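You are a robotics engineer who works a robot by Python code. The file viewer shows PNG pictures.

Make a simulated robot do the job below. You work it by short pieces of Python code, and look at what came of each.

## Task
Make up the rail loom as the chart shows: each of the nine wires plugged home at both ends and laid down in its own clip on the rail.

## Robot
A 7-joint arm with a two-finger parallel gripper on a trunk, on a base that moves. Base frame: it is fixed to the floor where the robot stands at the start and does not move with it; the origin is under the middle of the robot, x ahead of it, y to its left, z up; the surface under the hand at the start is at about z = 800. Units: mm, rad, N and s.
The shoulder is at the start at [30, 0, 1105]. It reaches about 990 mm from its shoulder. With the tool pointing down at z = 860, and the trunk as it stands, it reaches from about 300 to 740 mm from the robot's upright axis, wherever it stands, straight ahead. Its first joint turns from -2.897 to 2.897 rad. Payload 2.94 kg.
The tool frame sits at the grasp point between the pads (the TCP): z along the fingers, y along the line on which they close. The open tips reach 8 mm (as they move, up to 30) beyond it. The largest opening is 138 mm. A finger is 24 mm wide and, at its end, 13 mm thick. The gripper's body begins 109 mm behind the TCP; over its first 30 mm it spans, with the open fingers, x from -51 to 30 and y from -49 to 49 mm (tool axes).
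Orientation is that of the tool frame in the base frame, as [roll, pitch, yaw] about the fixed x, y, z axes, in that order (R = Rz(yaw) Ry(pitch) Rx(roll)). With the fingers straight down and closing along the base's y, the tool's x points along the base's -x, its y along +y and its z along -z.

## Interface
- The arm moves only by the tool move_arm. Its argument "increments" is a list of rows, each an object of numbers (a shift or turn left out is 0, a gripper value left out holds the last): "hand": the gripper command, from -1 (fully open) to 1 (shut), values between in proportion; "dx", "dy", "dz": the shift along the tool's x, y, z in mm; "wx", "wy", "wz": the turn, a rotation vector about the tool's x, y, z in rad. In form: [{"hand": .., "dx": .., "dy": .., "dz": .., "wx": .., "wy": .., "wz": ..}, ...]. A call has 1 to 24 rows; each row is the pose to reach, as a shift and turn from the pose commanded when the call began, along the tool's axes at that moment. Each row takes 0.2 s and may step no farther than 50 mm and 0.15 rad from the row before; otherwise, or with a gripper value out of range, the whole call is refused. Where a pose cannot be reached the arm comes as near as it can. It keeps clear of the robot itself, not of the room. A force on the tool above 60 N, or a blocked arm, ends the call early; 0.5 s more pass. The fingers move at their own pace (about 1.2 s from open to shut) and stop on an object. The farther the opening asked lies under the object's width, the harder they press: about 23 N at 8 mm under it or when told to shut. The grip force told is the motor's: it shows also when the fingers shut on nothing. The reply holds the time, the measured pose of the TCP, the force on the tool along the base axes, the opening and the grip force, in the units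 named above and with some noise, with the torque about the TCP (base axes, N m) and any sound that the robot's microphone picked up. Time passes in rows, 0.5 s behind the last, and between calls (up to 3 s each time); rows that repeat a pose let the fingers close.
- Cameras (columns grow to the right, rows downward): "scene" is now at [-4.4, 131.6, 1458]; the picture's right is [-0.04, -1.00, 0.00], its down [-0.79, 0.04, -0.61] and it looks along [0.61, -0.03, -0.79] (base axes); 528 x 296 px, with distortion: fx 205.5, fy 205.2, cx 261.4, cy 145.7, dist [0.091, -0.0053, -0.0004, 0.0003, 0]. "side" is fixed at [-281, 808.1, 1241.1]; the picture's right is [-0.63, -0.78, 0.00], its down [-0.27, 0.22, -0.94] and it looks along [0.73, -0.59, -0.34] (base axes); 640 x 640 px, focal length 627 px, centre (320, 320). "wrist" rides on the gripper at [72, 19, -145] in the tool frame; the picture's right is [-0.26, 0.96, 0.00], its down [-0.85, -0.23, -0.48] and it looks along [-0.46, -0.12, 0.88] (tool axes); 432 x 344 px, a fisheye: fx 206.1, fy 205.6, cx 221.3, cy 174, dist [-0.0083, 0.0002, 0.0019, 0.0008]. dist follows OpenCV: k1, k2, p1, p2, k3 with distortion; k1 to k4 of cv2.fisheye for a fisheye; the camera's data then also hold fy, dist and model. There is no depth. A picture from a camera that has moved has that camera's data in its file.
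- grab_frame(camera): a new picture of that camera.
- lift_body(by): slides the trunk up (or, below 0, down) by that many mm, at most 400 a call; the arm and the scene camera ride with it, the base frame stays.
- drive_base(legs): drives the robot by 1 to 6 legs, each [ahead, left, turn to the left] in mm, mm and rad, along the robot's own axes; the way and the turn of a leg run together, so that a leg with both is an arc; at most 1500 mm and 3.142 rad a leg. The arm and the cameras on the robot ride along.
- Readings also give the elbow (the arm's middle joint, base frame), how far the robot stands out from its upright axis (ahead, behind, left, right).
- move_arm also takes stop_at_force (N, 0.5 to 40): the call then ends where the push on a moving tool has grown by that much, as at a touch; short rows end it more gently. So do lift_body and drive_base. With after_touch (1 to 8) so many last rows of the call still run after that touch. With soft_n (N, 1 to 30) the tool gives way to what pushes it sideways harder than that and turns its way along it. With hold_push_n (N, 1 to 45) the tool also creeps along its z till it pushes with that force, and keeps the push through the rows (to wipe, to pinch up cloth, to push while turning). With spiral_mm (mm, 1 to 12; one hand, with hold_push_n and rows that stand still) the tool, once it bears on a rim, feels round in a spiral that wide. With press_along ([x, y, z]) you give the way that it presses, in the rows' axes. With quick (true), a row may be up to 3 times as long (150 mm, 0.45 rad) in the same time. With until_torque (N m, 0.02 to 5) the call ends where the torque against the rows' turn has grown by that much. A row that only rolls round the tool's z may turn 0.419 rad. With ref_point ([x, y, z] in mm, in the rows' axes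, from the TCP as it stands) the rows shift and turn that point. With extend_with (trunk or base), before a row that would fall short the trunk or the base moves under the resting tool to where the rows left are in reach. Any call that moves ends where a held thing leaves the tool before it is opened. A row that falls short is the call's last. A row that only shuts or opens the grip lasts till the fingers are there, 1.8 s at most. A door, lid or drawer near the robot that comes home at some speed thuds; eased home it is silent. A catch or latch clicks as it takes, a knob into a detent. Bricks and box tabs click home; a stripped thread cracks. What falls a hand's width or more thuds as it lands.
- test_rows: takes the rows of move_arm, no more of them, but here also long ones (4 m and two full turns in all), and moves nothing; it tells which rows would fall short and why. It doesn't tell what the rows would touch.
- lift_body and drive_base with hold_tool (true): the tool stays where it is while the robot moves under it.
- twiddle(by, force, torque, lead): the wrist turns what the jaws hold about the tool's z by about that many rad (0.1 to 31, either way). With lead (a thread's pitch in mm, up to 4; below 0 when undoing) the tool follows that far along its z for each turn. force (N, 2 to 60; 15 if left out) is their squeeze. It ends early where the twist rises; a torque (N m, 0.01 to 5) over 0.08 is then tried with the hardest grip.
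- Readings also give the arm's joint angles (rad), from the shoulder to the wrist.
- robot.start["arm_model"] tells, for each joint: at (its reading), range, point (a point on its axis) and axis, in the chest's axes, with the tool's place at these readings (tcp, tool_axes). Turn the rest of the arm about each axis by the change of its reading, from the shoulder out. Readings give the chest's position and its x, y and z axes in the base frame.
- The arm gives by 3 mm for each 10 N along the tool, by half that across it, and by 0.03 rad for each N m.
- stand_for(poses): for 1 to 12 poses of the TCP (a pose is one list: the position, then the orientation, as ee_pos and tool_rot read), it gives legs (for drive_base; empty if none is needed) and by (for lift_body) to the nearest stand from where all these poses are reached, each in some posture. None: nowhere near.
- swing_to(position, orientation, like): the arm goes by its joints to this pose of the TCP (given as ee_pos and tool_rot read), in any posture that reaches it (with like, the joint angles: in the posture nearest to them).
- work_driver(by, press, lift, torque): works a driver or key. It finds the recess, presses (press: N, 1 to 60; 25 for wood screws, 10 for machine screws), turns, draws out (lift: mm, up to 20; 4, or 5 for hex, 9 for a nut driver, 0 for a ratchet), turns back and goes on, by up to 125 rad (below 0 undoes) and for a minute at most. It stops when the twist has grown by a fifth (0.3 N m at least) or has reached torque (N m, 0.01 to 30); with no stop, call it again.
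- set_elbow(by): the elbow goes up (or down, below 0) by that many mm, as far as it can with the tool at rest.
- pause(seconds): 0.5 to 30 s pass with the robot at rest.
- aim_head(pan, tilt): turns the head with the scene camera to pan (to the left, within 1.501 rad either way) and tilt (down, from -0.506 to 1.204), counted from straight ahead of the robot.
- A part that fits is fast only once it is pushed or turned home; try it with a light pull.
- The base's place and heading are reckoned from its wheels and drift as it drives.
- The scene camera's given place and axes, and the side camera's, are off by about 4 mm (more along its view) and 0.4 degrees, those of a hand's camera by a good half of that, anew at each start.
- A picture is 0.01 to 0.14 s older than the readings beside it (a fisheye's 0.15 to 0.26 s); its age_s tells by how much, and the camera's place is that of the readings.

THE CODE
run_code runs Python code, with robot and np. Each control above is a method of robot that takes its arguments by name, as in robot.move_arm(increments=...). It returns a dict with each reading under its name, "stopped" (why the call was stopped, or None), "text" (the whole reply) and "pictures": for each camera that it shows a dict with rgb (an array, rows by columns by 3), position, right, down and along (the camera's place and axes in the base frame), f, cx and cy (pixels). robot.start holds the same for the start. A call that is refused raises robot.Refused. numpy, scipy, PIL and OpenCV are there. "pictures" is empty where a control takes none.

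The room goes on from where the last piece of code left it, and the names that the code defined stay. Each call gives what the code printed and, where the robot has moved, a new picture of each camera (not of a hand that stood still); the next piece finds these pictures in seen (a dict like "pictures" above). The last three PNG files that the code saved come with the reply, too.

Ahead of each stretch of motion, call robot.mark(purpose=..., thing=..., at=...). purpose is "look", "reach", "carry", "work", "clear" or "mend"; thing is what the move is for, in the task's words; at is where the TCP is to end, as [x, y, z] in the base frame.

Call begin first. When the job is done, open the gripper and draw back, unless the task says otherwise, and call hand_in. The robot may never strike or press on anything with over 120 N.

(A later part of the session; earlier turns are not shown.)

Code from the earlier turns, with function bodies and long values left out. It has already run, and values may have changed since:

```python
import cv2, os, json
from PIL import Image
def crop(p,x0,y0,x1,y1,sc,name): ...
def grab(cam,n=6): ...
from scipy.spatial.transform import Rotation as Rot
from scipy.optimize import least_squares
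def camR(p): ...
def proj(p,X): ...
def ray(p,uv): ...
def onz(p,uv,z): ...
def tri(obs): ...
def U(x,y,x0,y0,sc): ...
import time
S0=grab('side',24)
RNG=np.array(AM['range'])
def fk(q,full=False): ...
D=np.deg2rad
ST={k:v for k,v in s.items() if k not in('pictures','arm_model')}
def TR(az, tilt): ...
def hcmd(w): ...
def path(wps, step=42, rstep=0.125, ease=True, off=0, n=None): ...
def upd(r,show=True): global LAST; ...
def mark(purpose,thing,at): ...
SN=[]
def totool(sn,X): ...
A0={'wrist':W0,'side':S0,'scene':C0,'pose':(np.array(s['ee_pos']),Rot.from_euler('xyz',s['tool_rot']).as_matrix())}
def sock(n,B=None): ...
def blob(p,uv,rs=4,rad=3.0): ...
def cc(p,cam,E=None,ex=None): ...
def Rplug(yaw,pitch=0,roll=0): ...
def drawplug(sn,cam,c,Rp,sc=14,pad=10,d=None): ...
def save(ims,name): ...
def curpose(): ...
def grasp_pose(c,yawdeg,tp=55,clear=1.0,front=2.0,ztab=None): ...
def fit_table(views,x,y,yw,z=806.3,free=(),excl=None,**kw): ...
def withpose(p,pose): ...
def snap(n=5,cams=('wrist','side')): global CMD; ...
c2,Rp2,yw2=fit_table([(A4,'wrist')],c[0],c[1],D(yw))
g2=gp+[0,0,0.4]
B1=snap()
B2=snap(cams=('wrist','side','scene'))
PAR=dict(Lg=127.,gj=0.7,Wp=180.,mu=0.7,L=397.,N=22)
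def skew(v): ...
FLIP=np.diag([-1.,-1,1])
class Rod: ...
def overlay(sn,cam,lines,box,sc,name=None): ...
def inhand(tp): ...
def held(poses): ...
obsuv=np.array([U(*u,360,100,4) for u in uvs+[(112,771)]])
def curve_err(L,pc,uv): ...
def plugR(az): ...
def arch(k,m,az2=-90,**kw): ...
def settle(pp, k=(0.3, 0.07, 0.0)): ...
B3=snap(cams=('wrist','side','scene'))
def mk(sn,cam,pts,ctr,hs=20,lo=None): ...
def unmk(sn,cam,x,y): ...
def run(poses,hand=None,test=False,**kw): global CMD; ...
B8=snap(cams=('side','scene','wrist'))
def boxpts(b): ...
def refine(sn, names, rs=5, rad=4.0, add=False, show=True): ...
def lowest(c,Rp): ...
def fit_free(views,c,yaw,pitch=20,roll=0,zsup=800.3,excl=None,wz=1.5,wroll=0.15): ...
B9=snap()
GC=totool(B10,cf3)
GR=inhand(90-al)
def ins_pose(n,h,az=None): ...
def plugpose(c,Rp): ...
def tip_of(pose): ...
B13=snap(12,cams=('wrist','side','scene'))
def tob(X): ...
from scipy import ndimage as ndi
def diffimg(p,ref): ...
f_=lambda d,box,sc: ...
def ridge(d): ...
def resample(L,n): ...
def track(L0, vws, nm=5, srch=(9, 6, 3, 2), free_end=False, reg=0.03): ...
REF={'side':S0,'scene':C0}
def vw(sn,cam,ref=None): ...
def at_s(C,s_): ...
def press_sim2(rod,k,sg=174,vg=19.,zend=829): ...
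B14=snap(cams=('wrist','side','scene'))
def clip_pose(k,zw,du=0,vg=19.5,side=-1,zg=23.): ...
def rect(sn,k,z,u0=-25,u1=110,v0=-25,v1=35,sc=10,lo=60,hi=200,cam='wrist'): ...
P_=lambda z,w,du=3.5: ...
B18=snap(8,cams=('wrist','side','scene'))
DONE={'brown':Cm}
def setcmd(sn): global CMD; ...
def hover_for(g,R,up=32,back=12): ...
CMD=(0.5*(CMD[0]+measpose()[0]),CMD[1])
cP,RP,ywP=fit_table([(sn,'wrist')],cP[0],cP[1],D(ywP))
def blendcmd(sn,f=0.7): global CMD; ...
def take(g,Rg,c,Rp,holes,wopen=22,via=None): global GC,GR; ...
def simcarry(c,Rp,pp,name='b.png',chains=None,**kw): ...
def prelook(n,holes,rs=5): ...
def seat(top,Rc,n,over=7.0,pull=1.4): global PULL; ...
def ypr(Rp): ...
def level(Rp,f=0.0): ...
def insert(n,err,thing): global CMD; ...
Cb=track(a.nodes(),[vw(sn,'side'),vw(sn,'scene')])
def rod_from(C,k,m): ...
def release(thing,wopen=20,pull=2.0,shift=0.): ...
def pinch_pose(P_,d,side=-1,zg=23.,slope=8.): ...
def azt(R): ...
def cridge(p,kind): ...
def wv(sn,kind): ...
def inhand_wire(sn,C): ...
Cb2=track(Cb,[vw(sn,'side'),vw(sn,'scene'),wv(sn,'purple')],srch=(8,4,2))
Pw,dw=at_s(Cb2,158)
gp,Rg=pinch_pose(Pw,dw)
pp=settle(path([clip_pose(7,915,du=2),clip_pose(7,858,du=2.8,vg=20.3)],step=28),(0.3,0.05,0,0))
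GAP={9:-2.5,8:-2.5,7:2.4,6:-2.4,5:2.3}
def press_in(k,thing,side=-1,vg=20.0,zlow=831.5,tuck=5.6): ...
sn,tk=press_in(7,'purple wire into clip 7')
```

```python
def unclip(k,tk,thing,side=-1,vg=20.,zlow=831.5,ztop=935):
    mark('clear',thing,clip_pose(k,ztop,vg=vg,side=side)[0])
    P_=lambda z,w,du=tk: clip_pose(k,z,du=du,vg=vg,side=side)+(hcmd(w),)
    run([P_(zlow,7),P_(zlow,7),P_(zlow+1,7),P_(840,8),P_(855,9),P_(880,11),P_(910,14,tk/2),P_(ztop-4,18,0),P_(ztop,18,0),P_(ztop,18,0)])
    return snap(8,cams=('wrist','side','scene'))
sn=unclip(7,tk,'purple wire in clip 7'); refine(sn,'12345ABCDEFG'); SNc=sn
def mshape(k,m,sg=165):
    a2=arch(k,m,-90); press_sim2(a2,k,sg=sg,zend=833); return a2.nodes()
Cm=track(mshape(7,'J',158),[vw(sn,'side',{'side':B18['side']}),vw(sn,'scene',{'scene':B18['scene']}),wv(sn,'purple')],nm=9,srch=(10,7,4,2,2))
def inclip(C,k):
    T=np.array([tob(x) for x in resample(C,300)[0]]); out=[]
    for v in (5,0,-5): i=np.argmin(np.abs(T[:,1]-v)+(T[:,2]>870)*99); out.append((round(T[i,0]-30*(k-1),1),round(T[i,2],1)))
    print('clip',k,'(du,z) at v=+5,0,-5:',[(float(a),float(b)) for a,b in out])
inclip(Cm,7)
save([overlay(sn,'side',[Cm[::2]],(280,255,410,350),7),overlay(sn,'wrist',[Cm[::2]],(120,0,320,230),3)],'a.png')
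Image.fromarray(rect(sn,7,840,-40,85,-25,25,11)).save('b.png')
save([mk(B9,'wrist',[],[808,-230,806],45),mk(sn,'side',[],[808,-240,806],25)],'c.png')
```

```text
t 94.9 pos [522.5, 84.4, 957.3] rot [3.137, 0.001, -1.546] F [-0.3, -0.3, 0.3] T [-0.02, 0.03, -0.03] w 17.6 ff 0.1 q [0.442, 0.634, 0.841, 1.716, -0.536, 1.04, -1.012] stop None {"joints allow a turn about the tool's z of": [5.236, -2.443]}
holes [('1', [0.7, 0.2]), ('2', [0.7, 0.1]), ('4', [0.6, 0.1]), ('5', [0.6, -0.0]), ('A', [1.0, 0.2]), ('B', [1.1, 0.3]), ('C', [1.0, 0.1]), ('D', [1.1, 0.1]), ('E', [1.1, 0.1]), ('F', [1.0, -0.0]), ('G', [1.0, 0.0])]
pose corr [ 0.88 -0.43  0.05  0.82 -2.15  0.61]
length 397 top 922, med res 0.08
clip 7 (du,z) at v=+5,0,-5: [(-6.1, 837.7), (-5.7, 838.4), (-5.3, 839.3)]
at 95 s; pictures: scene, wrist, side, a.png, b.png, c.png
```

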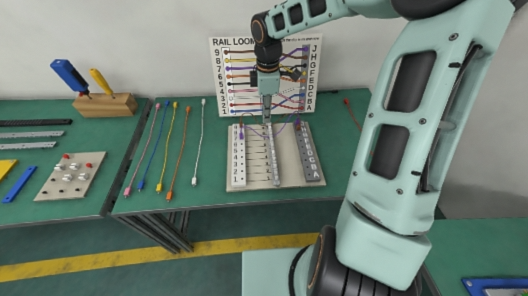

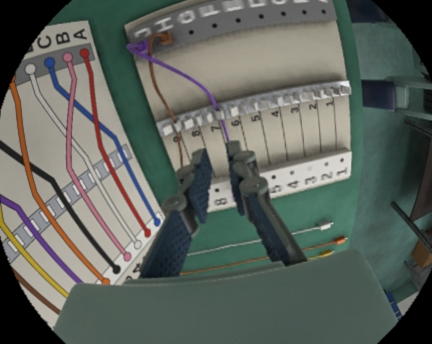

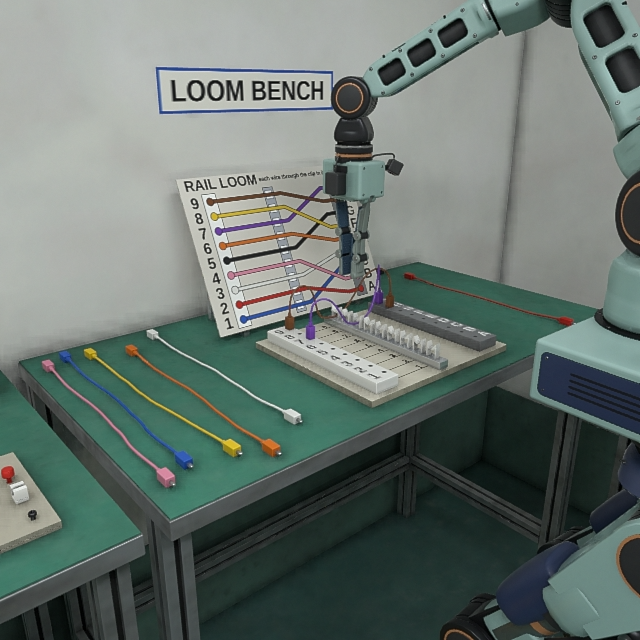

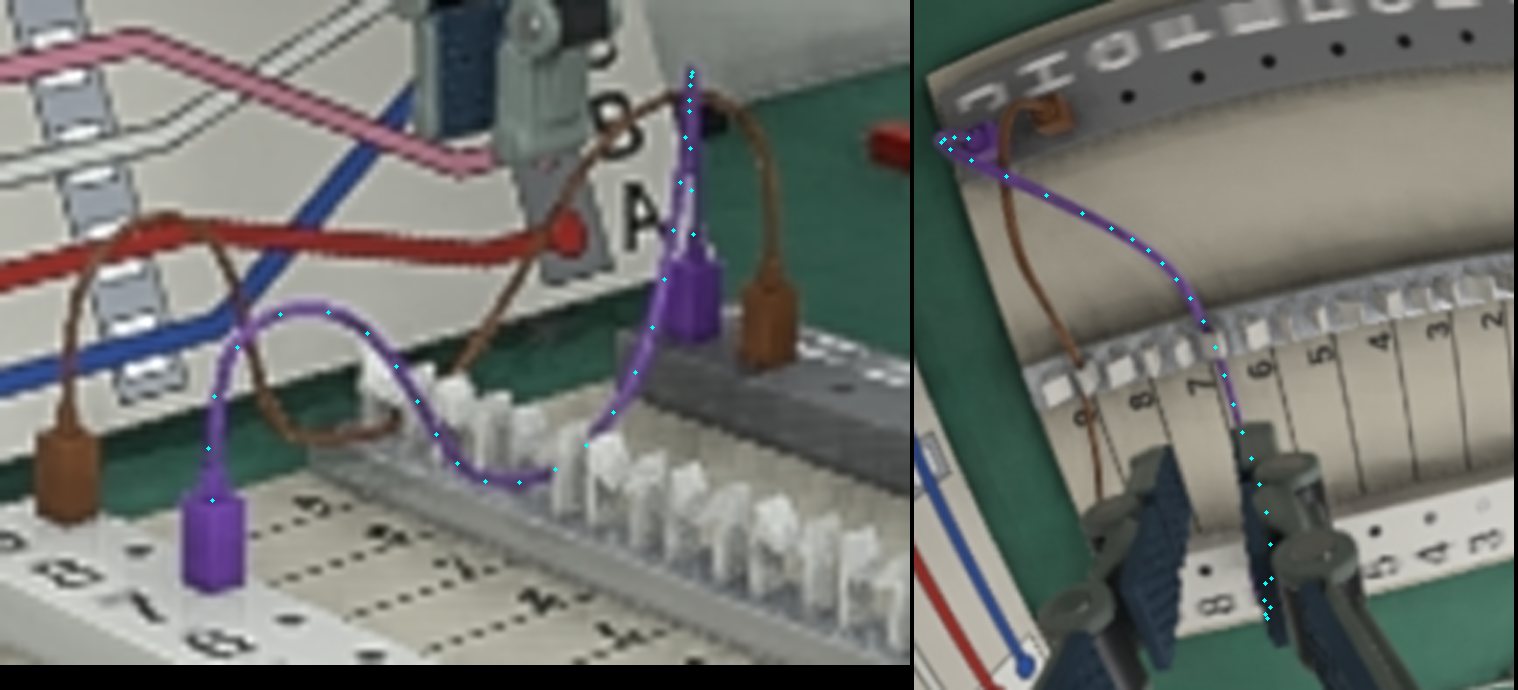

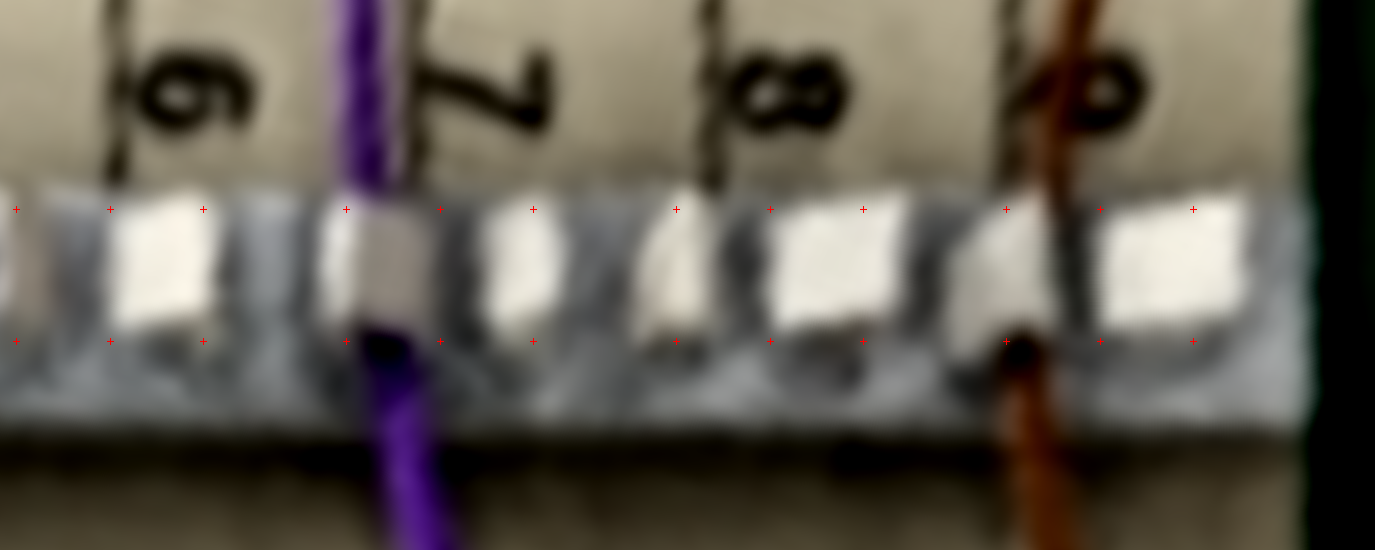

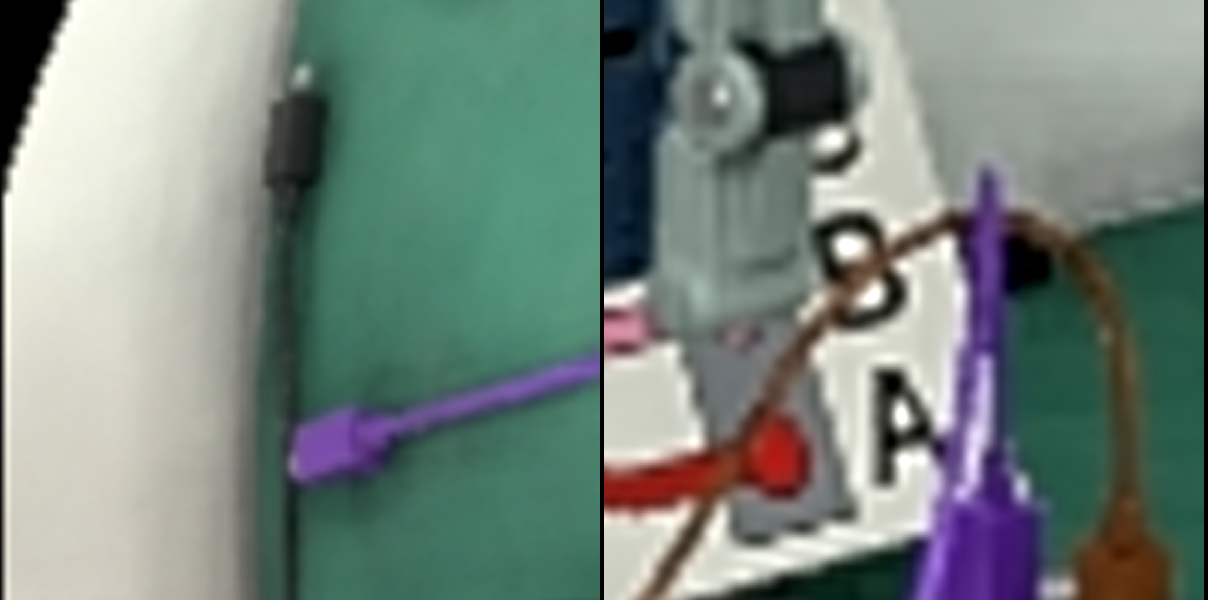

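```python
DONE['purple']=Cm
cK,RK,ywK=fit_table([(B9,'wrist'),(B8,'wrist'),(A0,'side'),(A0,'scene')],815,-264,D(-90))
save([drawplug(B9,'wrist',cK,RK),drawplug(B8,'wrist',cK,RK),drawplug(A0,'side',cK,RK)],'a.png')
# the room's corner as a vertical line
def vline(obs):
    def f(v):
        r=[]
        for pc,uv in obs:
            d=ray(pc,uv)[0]; n=np.array([-d[1],d[0]])/np.hypot(d[0],d[1]); r.append(n@(v-pc['position'][:2]))
        return r
    r=least_squares(f,[850,-700]); return r.x,r.fun
print('corner',vline([(cc(S0,'side'),U(535,20,380,150,4)),(cc(S0,'side'),U(484,515,380,150,4)),(cc(B8['wrist'],'wrist'),U(185,40,0,0,3)),(cc(B8['wrist'],'wrist'),U(308,153,0,0,3))]))
print('sign',tri([(cc(S0,'side'),np.array([159,113.])),(cc(S0,'side'),np.array([159,113.]))])[0] if 0 else '')
w9=cc(B9['wrist'],'wrist')
for uv in [(297,20),(262,250),(252,450),(250,590)]: print('edge',onz(w9,unmk(B9,'wrist',*uv),800))
for uv in [(289,230),(291,400),(293,590)]: print('wire',onz(w9,unmk(B9,'wrist',*uv),802))
print('rear strut foot',onz(cc(S0,'side'),U(1052,350,0,250,5),800),'front foot',onz(cc(S0,'side'),U(1232,430,0,250,5),800))
crop(B3['wrist'],270,0,432,130,7,'b.png')
crop(B13['wrist'],0,40,130,200,7,'c.png')
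```

```text
plug [ 816.24 -272.5   806.3 ] yaw -94.4 pitch 0.0 roll 0.0 rms 6.0
corner (array([ 867.04, -875.  ]), array([-0.48,  0.48, -0.32,  0.32]))
sign 
edge [ 837.97 -318.81  800.  ]
edge [ 839.79 -252.61  800.  ]
edge [ 839.16 -199.88  800.  ]
edge [ 840.91 -165.01  800.  ]
wire [ 822.82 -252.8   802.  ]
wire [ 816.12 -207.71  802.  ]
wire [ 815.41 -161.93  802.  ]
rear strut foot [791.07 226.34 800.  ] front foot [670.67 216.88 800.  ]
at 95 s; pictures: a.png, b.png, c.png
```

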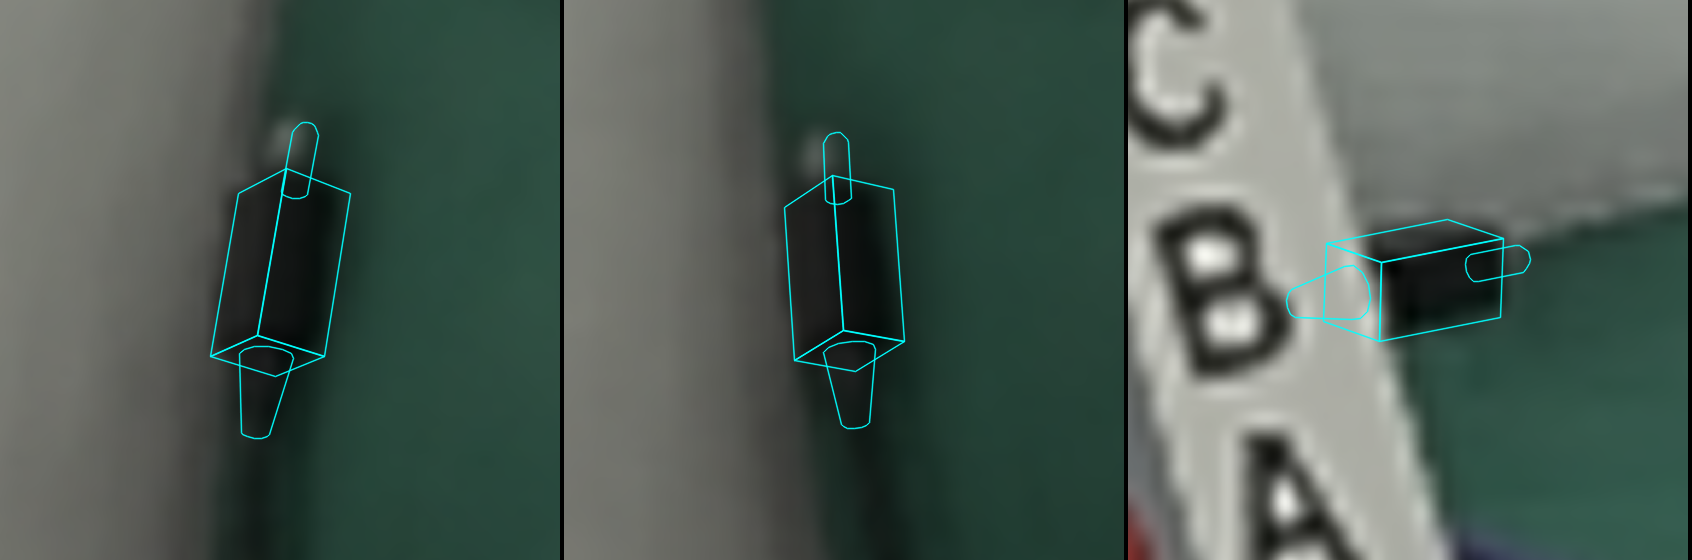

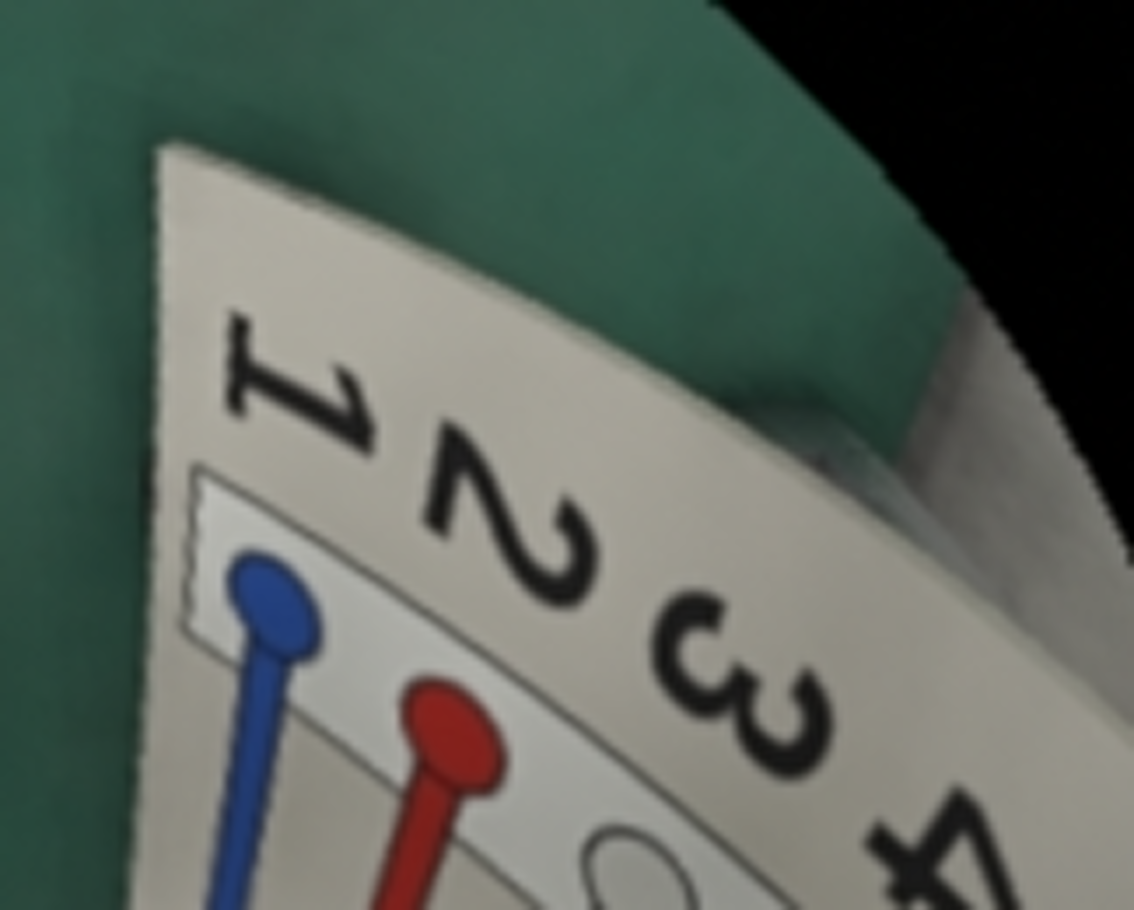

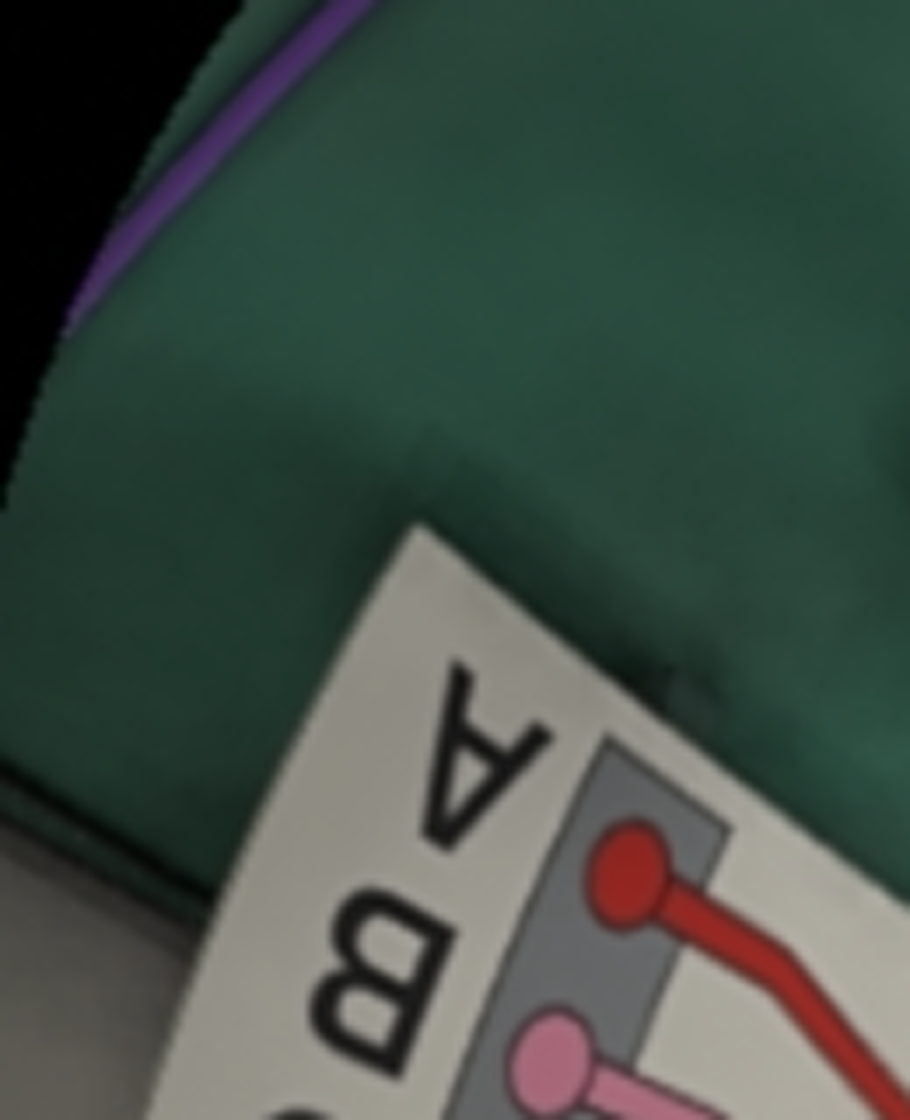

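```python
import inspect
_src_solve=Rod.solve
def solve(s_,Xprev,Rprev,iters=25):
    N=s_.N; EI=s_.P['Lg']**3; K=np.tile(np.array([s_.P['gj'],1,1])*EI/s_.l,(N+1,1)); K[0]*=s_.P.get('ke',2); K[-1]*=s_.P.get('ke',2); kc=600.; mu=s_.P['mu']; kp=3000.; kr=3e6; visc=0.004
    if not hasattr(s_,'th0'): s_.th0=np.zeros((N+1,3))
    th0=s_.th0; Nf=getattr(s_,'Nf',np.zeros(len(s_.bi)))
    def ev(R,Nf,nn=None):
        X=s_.pts(R); Rq=np.concatenate([(s_.Rp@FLIP)[None],R]); th=Rot.from_matrix(np.einsum('nji,njk->nik',Rq[:-1],Rq[1:])).as_rotvec()
        d,n=s_.dist(X); pen=np.maximum(-d,0); dx=X-Xprev; m=n if nn is None else nn; dt=dx-m*(dx*m).sum(1)[:,None]; sl=np.sqrt((dt*dt).sum(1)+0.04)
        E=.5*(K*(th-th0)**2).sum()+s_.wt@X[:,2]+.5*kc*(pen**2).sum()+mu*(Nf*sl).sum()+.5*visc*(dx*dx).sum()
        for i,tg,M in s_.pins: e=M@(X[i]-tg); E+=.5*kp*e@e
        if s_.end is not None:
            e=X[-1]-s_.end[0]; w=Rot.from_matrix(R[-1]@s_.end[1].T).as_rotvec(); E+=.5*kp*e@e+.5*kr*w@w
        return E,X,th,Rq,d,n,pen,dx,dt,sl
    lam=1e3
    for it in range(iters):
        E,X,th,Rq,d,n,pen,dx,dt,sl=ev(s_.R,Nf)
        if it>0 and it%3==0: Nf=0.5*Nf+0.5*np.minimum(kc*pen,1500); E=ev(s_.R,Nf)[0]
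        nd=s_.nodes()
        arm=np.where((np.arange(N+1)[None]<s_.bi[:,None])[...,None],(s_.R[:,:,0]*s_.l)[None],0); arm[np.arange(len(X)),s_.bi]=X-nd[s_.bi]
        J=-skew(arm).transpose(0,2,1,3).reshape(len(X),3,-1)
        F=-kc*pen[:,None]*n+(mu*Nf/sl)[:,None]*dt+visc*dx; F[:,2]+=s_.wt
        nnT=n[:,:,None]*n[:,None,:]; Hx=(kc*(d<0.05))[:,None,None]*nnT+(mu*Nf/sl)[:,None,None]*(np.eye(3)-nnT)+visc*np.eye(3)
        for i,tg,M in s_.pins: F[i]+=kp*M.T@M@(X[i]-tg); Hx[i]+=kp*M.T@M
        if s_.end is not None: F[-1]+=kp*(X[-1]-s_.end[0]); Hx[-1]+=kp*np.eye(3)
        Jf=J.reshape(-1,3*(N+1)); g=Jf.T@F.ravel(); H=Jf.T@(Hx@J).reshape(Jf.shape)
        A=np.zeros((N+1,3,N+1,3)); Ji=np.eye(3)-.5*skew(th)+skew(th)@skew(th)/12; Bm=Ji@Rq[:-1].transpose(0,2,1); i=np.arange(N+1)
        A[i,:,i,:]=Bm; A[i[1:],:,i[:-1],:]=-Bm[1:]; A=A.reshape(3*(N+1),-1); g+=A.T@(K*(th-th0)).ravel(); H+=A.T@(K.ravel()[:,None]*A)
        if s_.end is not None: g[-3:]+=kr*Rot.from_matrix(s_.R[-1]@s_.end[1].T).as_rotvec(); H[-3:,-3:]+=kr*np.eye(3)
        st=-np.linalg.solve(H+lam*np.eye(len(g)),g); mv=np.abs(Jf@st).max(); a=min(1,4/max(mv,1e-9)) if it>0 else min(1,12/max(mv,1e-9))
        for k in range(7):
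            Rn=Rot.from_rotvec(a*st.reshape(-1,3)).as_matrix()@s_.R
            if ev(Rn,Nf,n)[0]<E: s_.R=Rn; break
            a*=0.4
        if mv<0.03 and it>6: break
    s_.Nf=Nf; s_.th=th; s_.E=E
    ky=s_.P.get('ky'); h=s_.P.get('h',0.6)
    if ky is not None:   # yield with kinematic hardening
        e=(th-th0-th0*(1-h)/h)[:,1:]; m=np.linalg.norm(e,axis=1); lim=ky*s_.l*EI/s_.l/K[:,1]
        s_.th0=th0.copy(); s_.th0[:,1:]+=h*e*(np.maximum(m-lim,0)/np.maximum(m,1e-9))[:,None]
Rod.solve=solve
# the brown wire's carry, replayed
GCk,GRk,CMDk=GC,GR,CMD
GC=np.array([-5.47,0,28.13]); GR=inhand(55); CMD=B1['pose']
pb1=held([(g2+[-3,0,30],TR(181.3,55)),B2['pose']]); CMD=B2['pose']
pb2=held(path([([318,-80,1140],TR(165,42)),([440,130,1030],TR(118,15)),ins_pose(9,60),ins_pose(9,20)])+[ins_pose(9,0)])
GC,GR,CMD=GCk,GRk,CMDk
uv8=np.array([U(*u,240,230,6) for u in [(304,450),(325,380),(370,325),(440,283),(530,268),(620,277),(700,298),(790,337),(860,378),(930,415),(1000,445),(1080,465),(1130,476)]])
for kw in [dict(),dict(ky=1/80,h=0.8),dict(ky=1/150,h=0.5,Lg=150),dict(ky=1/300,h=0.5,Lg=155),dict(ky=1/300,h=0.75,Lg=185),dict(ky=1/600,h=0.75,Lg=195),dict(ky=1/150,h=0.3,Lg=135,Wp=150)]:
    t0=time.time(); rod=Rod(c2,Rplug(D(181.3)),**kw)
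    for i in range(4): rod.step()
    rod.follow(pb1,ds=8); e1=curve_err(rod.line(),cc(B2['side'],'side'),obsuv); rod.follow(pb2,ds=8); e2=curve_err(rod.line(),cc(B8['side'],'side'),uv8)
    print(kw,rod.info(),e1.mean().round(1),e2.mean().round(1),round(time.time()-t0))
```

```text
{} plug2 [ 573. -157.  810.] yaw -93 nose-down 24 roll 0 top 930 twist -1 1.9 3.4 7
{'ky': 0.0125, 'h': 0.8} plug2 [ 603. -193.  808.] yaw -85 nose-down 9 roll 0 top 897 twist -0 1.6 7.6 7
{'ky': 0.006666666666666667, 'h': 0.5, 'Lg': 150} plug2 [ 597. -174.  810.] yaw -87 nose-down 22 roll -0 top 916 twist 0 3.9 3.5 5
{'ky': 0.0033333333333333335, 'h': 0.5, 'Lg': 155} plug2 [ 601. -174.  809.] yaw -86 nose-down 19 roll -0 top 916 twist 1 3.5 3.4 5
{'ky': 0.0033333333333333335, 'h': 0.75, 'Lg': 185} plug2 [ 609. -183.  809.] yaw -84 nose-down 19 roll -0 top 907 twist 1 6.0 5.5 5
{'ky': 0.0016666666666666668, 'h': 0.75, 'Lg': 195} plug2 [ 607. -180.  809.] yaw -85 nose-down 19 roll 0 top 910 twist 1 5.5 4.9 5
{'ky': 0.006666666666666667, 'h': 0.3, 'Lg': 135, 'Wp': 150} plug2 [ 598. -172.  809.] yaw -87 nose-down 17 roll -0 top 917 twist 0 2.2 2.9 7
at 95 s; pictures: none, as the robot has not moved
```

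```python
GCk,GRk,CMDk=GC,GR,CMD
GC=np.array([-4.74,0.3,28.47]); GR=inhand(55); gP,RgP=grasp_pose(cP,ywP,clear=1.5,front=2.4); CMD=(gP,RgP)
pp1=held(path([(gP+[-3,0,30],RgP),([335,-195,1050],TR(181,47)),([295,-130,1160],TR(172,42)),([400,110,1050],TR(120,15)),ins_pose(7,60),ins_pose(7,0)]))
GC,GR,CMD=GCk,GRk,CMDk
print('real: brown (536,-142) yaw -83 pitch 22; purple (460,-153) yaw -101 pitch 20')
for kw in [dict(mu=0.12),dict(mu=0.2,Wp=100),dict(mu=0.3,Wp=60),dict(mu=0.2,Wp=100,Lg=122),dict(mu=0.15,Wp=150,ky=1/150,h=0.3,Lg=135),dict(mu=0.5,Wp=100,Lg=115)]:
    rod=Rod(c2,Rplug(D(181.3)),**kw)
    for i in range(4): rod.step()
    rod.follow(pb1,ds=8); e1=curve_err(rod.line(),cc(B2['side'],'side'),obsuv); rod.follow(pb2,ds=8); e2=curve_err(rod.line(),cc(B8['side'],'side'),uv8)
    r2=Rod(cP,RP,**kw)
    for i in range(4): r2.step()
    r2.follow(pp1,ds=8)
    print(kw,rod.info(),e1.mean().round(1),e2.mean().round(1),'|',r2.info())
```

```text
real: brown (536,-142) yaw -83 pitch 22; purple (460,-153) yaw -101 pitch 20
{'mu': 0.12} plug2 [ 600. -169.  809.] yaw -86 nose-down 16 roll -0 top 920 twist 1 1.6 2.6 | plug2 [ 538. -170.  809.] yaw -87 nose-down 16 roll -0 top 920 twist 1
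{'mu': 0.2, 'Wp': 100} plug2 [ 601. -168.  809.] yaw -86 nose-down 19 roll -0 top 921 twist 1 1.9 2.7 | plug2 [ 537. -169.  809.] yaw -87 nose-down 19 roll -0 top 921 twist 1
{'mu': 0.3, 'Wp': 60} plug2 [ 600. -166.  810.] yaw -86 nose-down 20 roll -0 top 922 twist 1 2.0 2.9 | plug2 [ 532. -168.  810.] yaw -88 nose-down 20 roll -0 top 922 twist 0
{'mu': 0.2, 'Wp': 100, 'Lg': 122} plug2 [ 598. -175.  808.] yaw -87 nose-down 12 roll -0 top 914 twist 1 0.8 4.1 | plug2 [ 537. -177.  808.] yaw -87 nose-down 12 roll -0 top 914 twist 1
{'mu': 0.15, 'Wp': 150, 'ky': 0.006666666666666667, 'h': 0.3, 'Lg': 135} plug2 [ 605. -176.  808.] yaw -85 nose-down 14 roll -0 top 912 twist 1 2.0 4.4 | plug2 [ 544. -178.  808.] yaw -85 nose-down 13 roll -0 top 912 twist 1
{'mu': 0.5, 'Wp': 100, 'Lg': 115} plug2 [ 580. -176.  808.] yaw -91 nose-down 12 roll -0 top 913 twist 0 2.2 3.7 | plug2 [ 514. -177.  808.] yaw -93 nose-down 12 roll -0 top 913 twist -0
at 95 s; pictures: none, as the robot has not moved
```

```python
PAR.update(mu=0.7,Lg=122.,Wp=150.)
for nd in (10,35,55,90):
    rod=Rod([400,400,1400],Rplug(np.pi,D(nd)))
    for i in range(70): rod.step()
    c_,R_=rod.plug2(); print(nd,(c_+21*R_[:,0]-rod.c).round(0),rod.nodes()[:,2].max()-1400)
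def ik(p,R,qs,base=(0,0,0)):
    T=np.array(ST['chest position'])+base
    def f(q):
        a,Ra=fk(q); return np.concatenate([a+T-p,Rot.from_matrix(Ra@R.T).as_rotvec()*300,(q-qs)*[1,1,3,1,1,1,.3]])
    r=least_squares(f,np.clip(qs,RNG[:,0]+1e-3,RNG[:,1]-1e-3),bounds=(RNG[:,0],RNG[:,1])); return r.x,np.linalg.norm(r.fun[:6])
cY,RY,ywY=fit_table([(A0,'side'),(A0,'wrist'),(B14,'side')],338.3,453.3,3.22)
cO,RO,ywO=fit_table([(A0,'side'),(A0,'wrist'),(B14,'side')],*onz(cc(S0,'side'),U(1135,432,145,400,9),806)[:2],3.2)
qn=np.array(ST['joint angles'])
for nm,(p,R) in {'yellow':grasp_pose(cY,ywY),'orange':grasp_pose(cO,ywO)}.items():
    for b in ((60,0,0),(85,0,0)): print(nm,b,*ik(p,R,np.array([-.7,1.1,0,1.2,.5,1.8,.5]),b))
for phi in (12,16):
    Rk=Rot.from_euler('y',-D(phi)).as_matrix()@TR(-88,0)
    for b in ((60,0,0),(85,0,0),(100,0,0)): print('black',phi,b,*ik(np.array([817,-272,805])-25*Rk[:,2],Rk,np.array([.4,1.2,0,.8,0,1.,-1.2]),b))
```

```text
10 [ 111.    0. -384.] 1.9795892254030605
35 [ 126.    0. -357.] 12.609164813770576
55 [ 133.    0. -334.] 23.724556804756958
90 [  0.   0. 441.] 408.4000000000003
plug [338.17 451.97 806.3 ] yaw 184.2 pitch 0.0 roll 0.0 rms 8.9
plug [306.19 412.47 806.3 ] yaw 180.8 pitch 0.0 roll 0.0 rms 8.2
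yellow (60, 0, 0) [-0.76  1.4   0.01  0.7   0.56  1.82  0.6 ] 0.009406888858147708
yellow (85, 0, 0) [-0.79  1.33  0.01  0.87  0.57  1.73  0.57] 0.004437380436613126
orange (60, 0, 0) [-0.73  1.2   0.    1.16  0.57  1.6   0.49] 0.0006864531243754241
orange (85, 0, 0) [-0.76  1.15  0.    1.26  0.59  1.54  0.47] 0.0016575797637053042
black 12 (60, 0, 0) [ 0.39  1.49  0.01  0.19  0.07  1.25 -2.01] 3.9470791079619953
black 12 (85, 0, 0) [ 0.41  1.27  0.01  0.64  0.08  1.04 -2.04] 0.003666486552796428
black 12 (100, 0, 0) [ 0.42  1.2   0.01  0.79  0.09  0.96 -2.06] 0.0008232866298153505
black 16 (60, 0, 0) [ 0.4   1.31  0.02  0.58  0.11  1.   -2.06] 0.0052083256740097575
black 16 (85, 0, 0) [ 0.42  1.18  0.02  0.83  0.12  0.87 -2.09] 0.002036507413207412
black 16 (100, 0, 0) [ 0.43  1.13  0.02  0.94  0.13  0.82 -2.11] 0.003608033963575122
at 95 s; pictures: none, as the robot has not moved
```

```python
ODO=np.zeros(3); PIV=np.array([450,60,0.])
def odoR(o=None): o=ODO if o is None else o; return Rot.from_euler('z',o[2]).as_matrix()
def odo(p,R,o=None):
    o=ODO if o is None else o; M=odoR(o); return PIV+M@(np.array(p,float)-PIV)+[o[0],o[1],0],M@R
def rawpose(): return np.array(ST['ee_pos'],float), Rot.from_euler('xyz',ST['tool_rot']).as_matrix()
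def measpose(): return odo(*rawpose())
def odocam(p,o=None):
    q=dict(p); P_,R=odo(p['position'],camR(p).T,o); q['position']=P_; q['right'],q['down'],q['along']=R.T; return q
def snap(n=5,cams=('wrist','side')):
    out={c:grab(c,n) for c in cams}; out['raw']=rawpose(); out['meas']=out['pose']=measpose(); out['cmd']=curpose(); out['width']=ST['width']; out['F']=ST['ft_force']; SN.append(out)
    if 'wrist' in out: out['wrist'].update(withpose(out['wrist'],out['pose']))
    if 'scene' in out: out['scene_raw']=out['scene']; out['scene']=odocam(out['scene'])
    return out
def reregister(sn,wh,sh):
    global ODO,CMD
    ob=[]
    for it,rs in enumerate((7,3)):
        ob=[]
        cams=lambda o:{'wrist':cc(withpose(sn['wrist'],odo(*sn['raw'],o)),'wrist'),'scene':cc(odocam(sn['scene_raw'],o),'scene')}
        for cam,names in (('wrist',wh),('scene',sh)):
            pc=cams(ODO)[cam]; tmp=[]
            for n in names:
                uv0=proj(pc,sock(n))[0]; uv,cn=blob(sn[cam],uv0,rs if cam=='wrist' else 2.5,3.0 if cam=='wrist' else 1.8)
                if uv is not None and cn>0.2: tmp.append((cam,n,uv,uv-uv0))
            if tmp:
                md=np.median([t[3] for t in tmp],0); ob+=[t for t in tmp if np.linalg.norm(t[3]-md)<(2 if cam=='wrist' else 0.8)]
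        def f(o):
            cs=cams(o*[1,1,1e-3]); return np.concatenate([(proj(cs[c],sock(n))[0]-uv)*(1 if c=='wrist' else 1.5) for c,n,uv,_ in ob]+[[o[2]*0.05]])
        r=least_squares(f,ODO*[1,1,1e3]); ODO=r.x*[1,1,1e-3]
    print('ODO',r.x,[(c[0]+n,e.round(1).tolist()) for (c,n,_,_),e in zip(ob,r.fun[:-1].reshape(-1,2)) ])
    sn['meas']=sn['pose']=odo(*sn['raw']); sn['wrist']=withpose(sn['wrist'],sn['pose']); sn['scene']=odocam(sn['scene_raw']); CMD=measpose()
mark('reach','yellow wire, near plug',grasp_pose(cY,ywY)[0])
r=upd(robot.drive_base(legs=[[90,0,0]])); print(r['robot x, y, heading'],r['chest position'])
sn=snap(8,cams=('wrist','side','scene')); reregister(sn,'12345ABCDEFG','123456ABCD'); SNr=sn
```

```text
t 96.2 pos [611.5, 85.6, 956.8] rot [3.136, 0.001, -1.546] F [0.4, 0.4, -0.5] T [-0.03, -0.01, -0.02] w 17.6 ff 0.2 q [0.442, 0.635, 0.841, 1.716, -0.536, 1.04, -1.011] stop None {}
[89.0, 1.5, 0.004] [89.7, 0.3, 1106.3]
ODO [-0.42 -1.08 -0.17] [('w2', [0.0, 0.0]), ('w3', [-0.0, 0.1]), ('w4', [-0.1, 0.1]), ('wB', [-0.0, -0.4]), ('wC', [-0.1, -0.5]), ('wD', [-0.2, -0.4]), ('wE', [-0.2, -0.5]), ('wF', [-0.3, -0.5]), ('wG', [-0.4, -0.5]), ('s1', [-0.3, 0.0]), ('s2', [-0.3, 0.2]), ('s3', [-0.4, 0.3]), ('s4', [-0.4, 0.4]), ('s5', [-0.4, 0.2]), ('s6', [-0.4, 0.4]), ('sA', [-0.5, 0.3]), ('sB', [-0.5, 0.3]), ('sC', [-0.5, 0.2]), ('sD', [-0.3, 0.3])]
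at 96 s; pictures: scene, wrist, side
```

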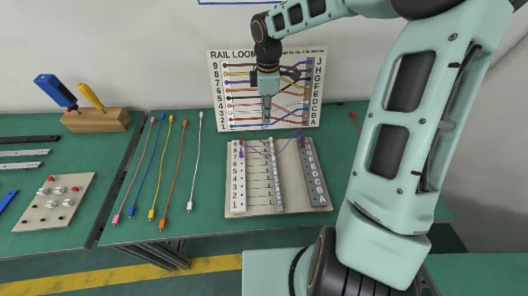

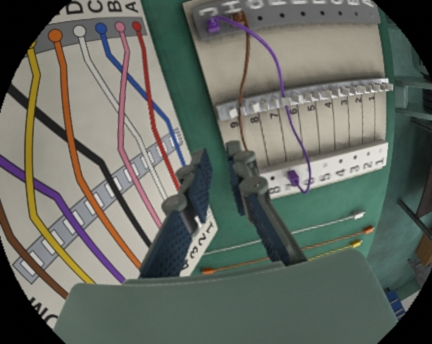

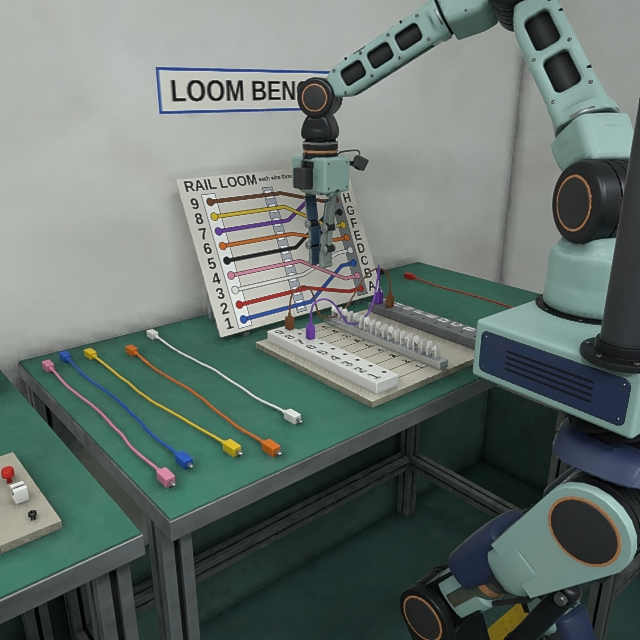

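```python
REF['scene']=SNr['scene']; REF['side']=SNr['side']
g,Rg=grasp_pose(cY,ywY,clear=1.5,front=2.4)
pp=settle(path([([530,260,975],TR(240,15)),([410,430,915],TR(195,45)),hover_for(g,Rg,28,10)],step=45,rstep=0.14),(0.25,0,0,0))
print(len(pp),run(pp,test=True)); run(pp,hand=hcmd(22))
sn=snap(cams=('wrist','side','scene')); refine(sn,'1234568',add=True); print('cmd',CMD[0]-sn['pose'][0])
cY,RY,ywY=fit_table([(sn,'wrist')],cY[0],cY[1],D(ywY))
save([drawplug(sn,'wrist',cY,RY),drawplug(sn,'side',cY,RY)],'a.png')
```

```text
18 every row is in reach
t 99.8 pos [367.5, 454.3, 862.3] rot [-3.137, -0.954, -3.071] F [-0.9, -0.9, -0.3] T [-0.01, 0.0, 0.0] w 21.7 ff 0.1 q [-0.545, 1.335, 0.592, 0.883, 0.091, 1.693, 0.831] stop None {'mean force': [0.07, -0.12, -0.21], "joints allow a turn about the tool's z of": [2.443, -4.189]}
holes [('1', [0.1, -0.4]), ('2', [0.0, -0.4]), ('3', [0.0, -0.4]), ('4', [-0.1, -0.2]), ('5', [-0.1, -0.1]), ('6', [-0.2, 0.0])]
pose corr [ 0.2  -0.84 -0.4   0.64  0.73  0.53]
cmd [ 0.24  1.72 -0.73]
plug [336.75 452.23 806.3 ] yaw 184.6 pitch 0.0 roll 0.0 rms 4.7
at 100 s; pictures: scene, wrist, side, a.png
```

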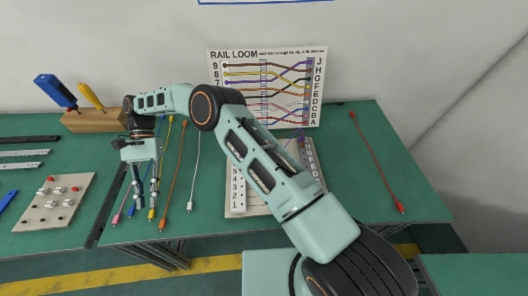

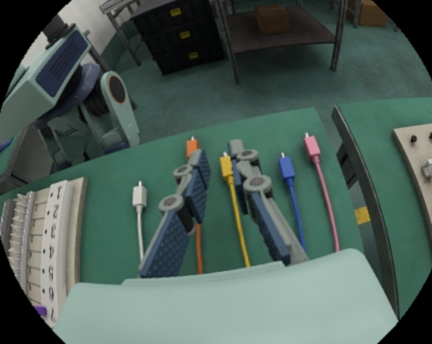

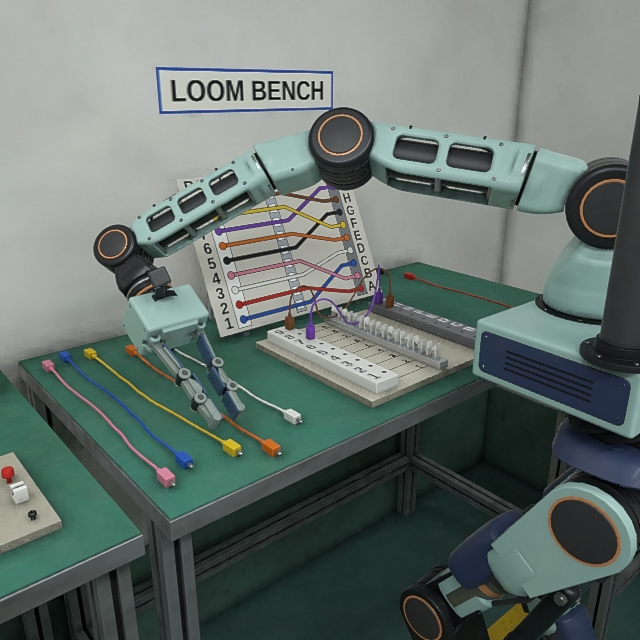

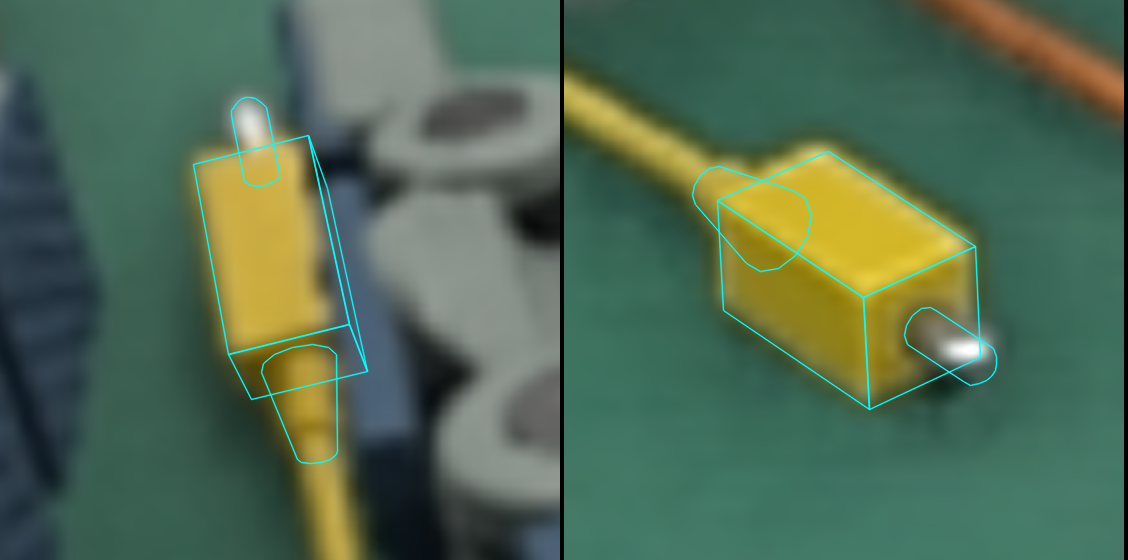

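```python
blendcmd(sn)
g,Rg=grasp_pose(cY,ywY,clear=1.5,front=2.4)
sn=take(g,Rg,cY,RY,'123456')
w1=[(g+[0,0,30],Rg),([400,455,1040],TR(186,35)),([425,430,1185],TR(200,5)),([445,300,1195],TR(238,0)),([455,160,1185],TR(270,0))]
w2=[([462,105,1100],TR(272,-14)),([482,-15,965],TR(272,-30)),ins_pose('F',50),ins_pose('F',14.5)]
p1=path(w1,step=44,rstep=0.14); print(len(p1),run(p1,test=True))
pp=path(w1+w2,step=40); print(run(pp,test=True)); rod,tr=simcarry(cY,RY,pp)
```

```text
t 101.6 pos [359.0, 455.1, 826.8] rot [-3.139, -0.956, -3.062] F [-1.1, 0.3, 0.8] T [-0.01, 0.02, 0.01] w 13.0 ff 22.6 q [-0.552, 1.395, 0.616, 0.874, 0.047, 1.658, 0.824] stop None {"joints allow a turn about the tool's z of": [2.443, -4.189]}
holes [('1', [0.8, 0.6]), ('2', [0.8, 0.5]), ('3', [0.9, 0.3]), ('4', [1.0, 0.3]), ('5', [0.9, 0.2])]
pose corr [-0.08  0.    1.03 -2.2  -0.   -0.21]
pose-cmd [0.59 0.12 0.38]
GC [-5.03  0.01 30.07] alpha 35.10545605469639
19 every row is in reach
every row is in reach
plug2 [467. 267. 811.] yaw 129 nose-down 18 roll 62 top 934 twist 14
at 102 s; pictures: scene, wrist, side, a.png, b.png
```

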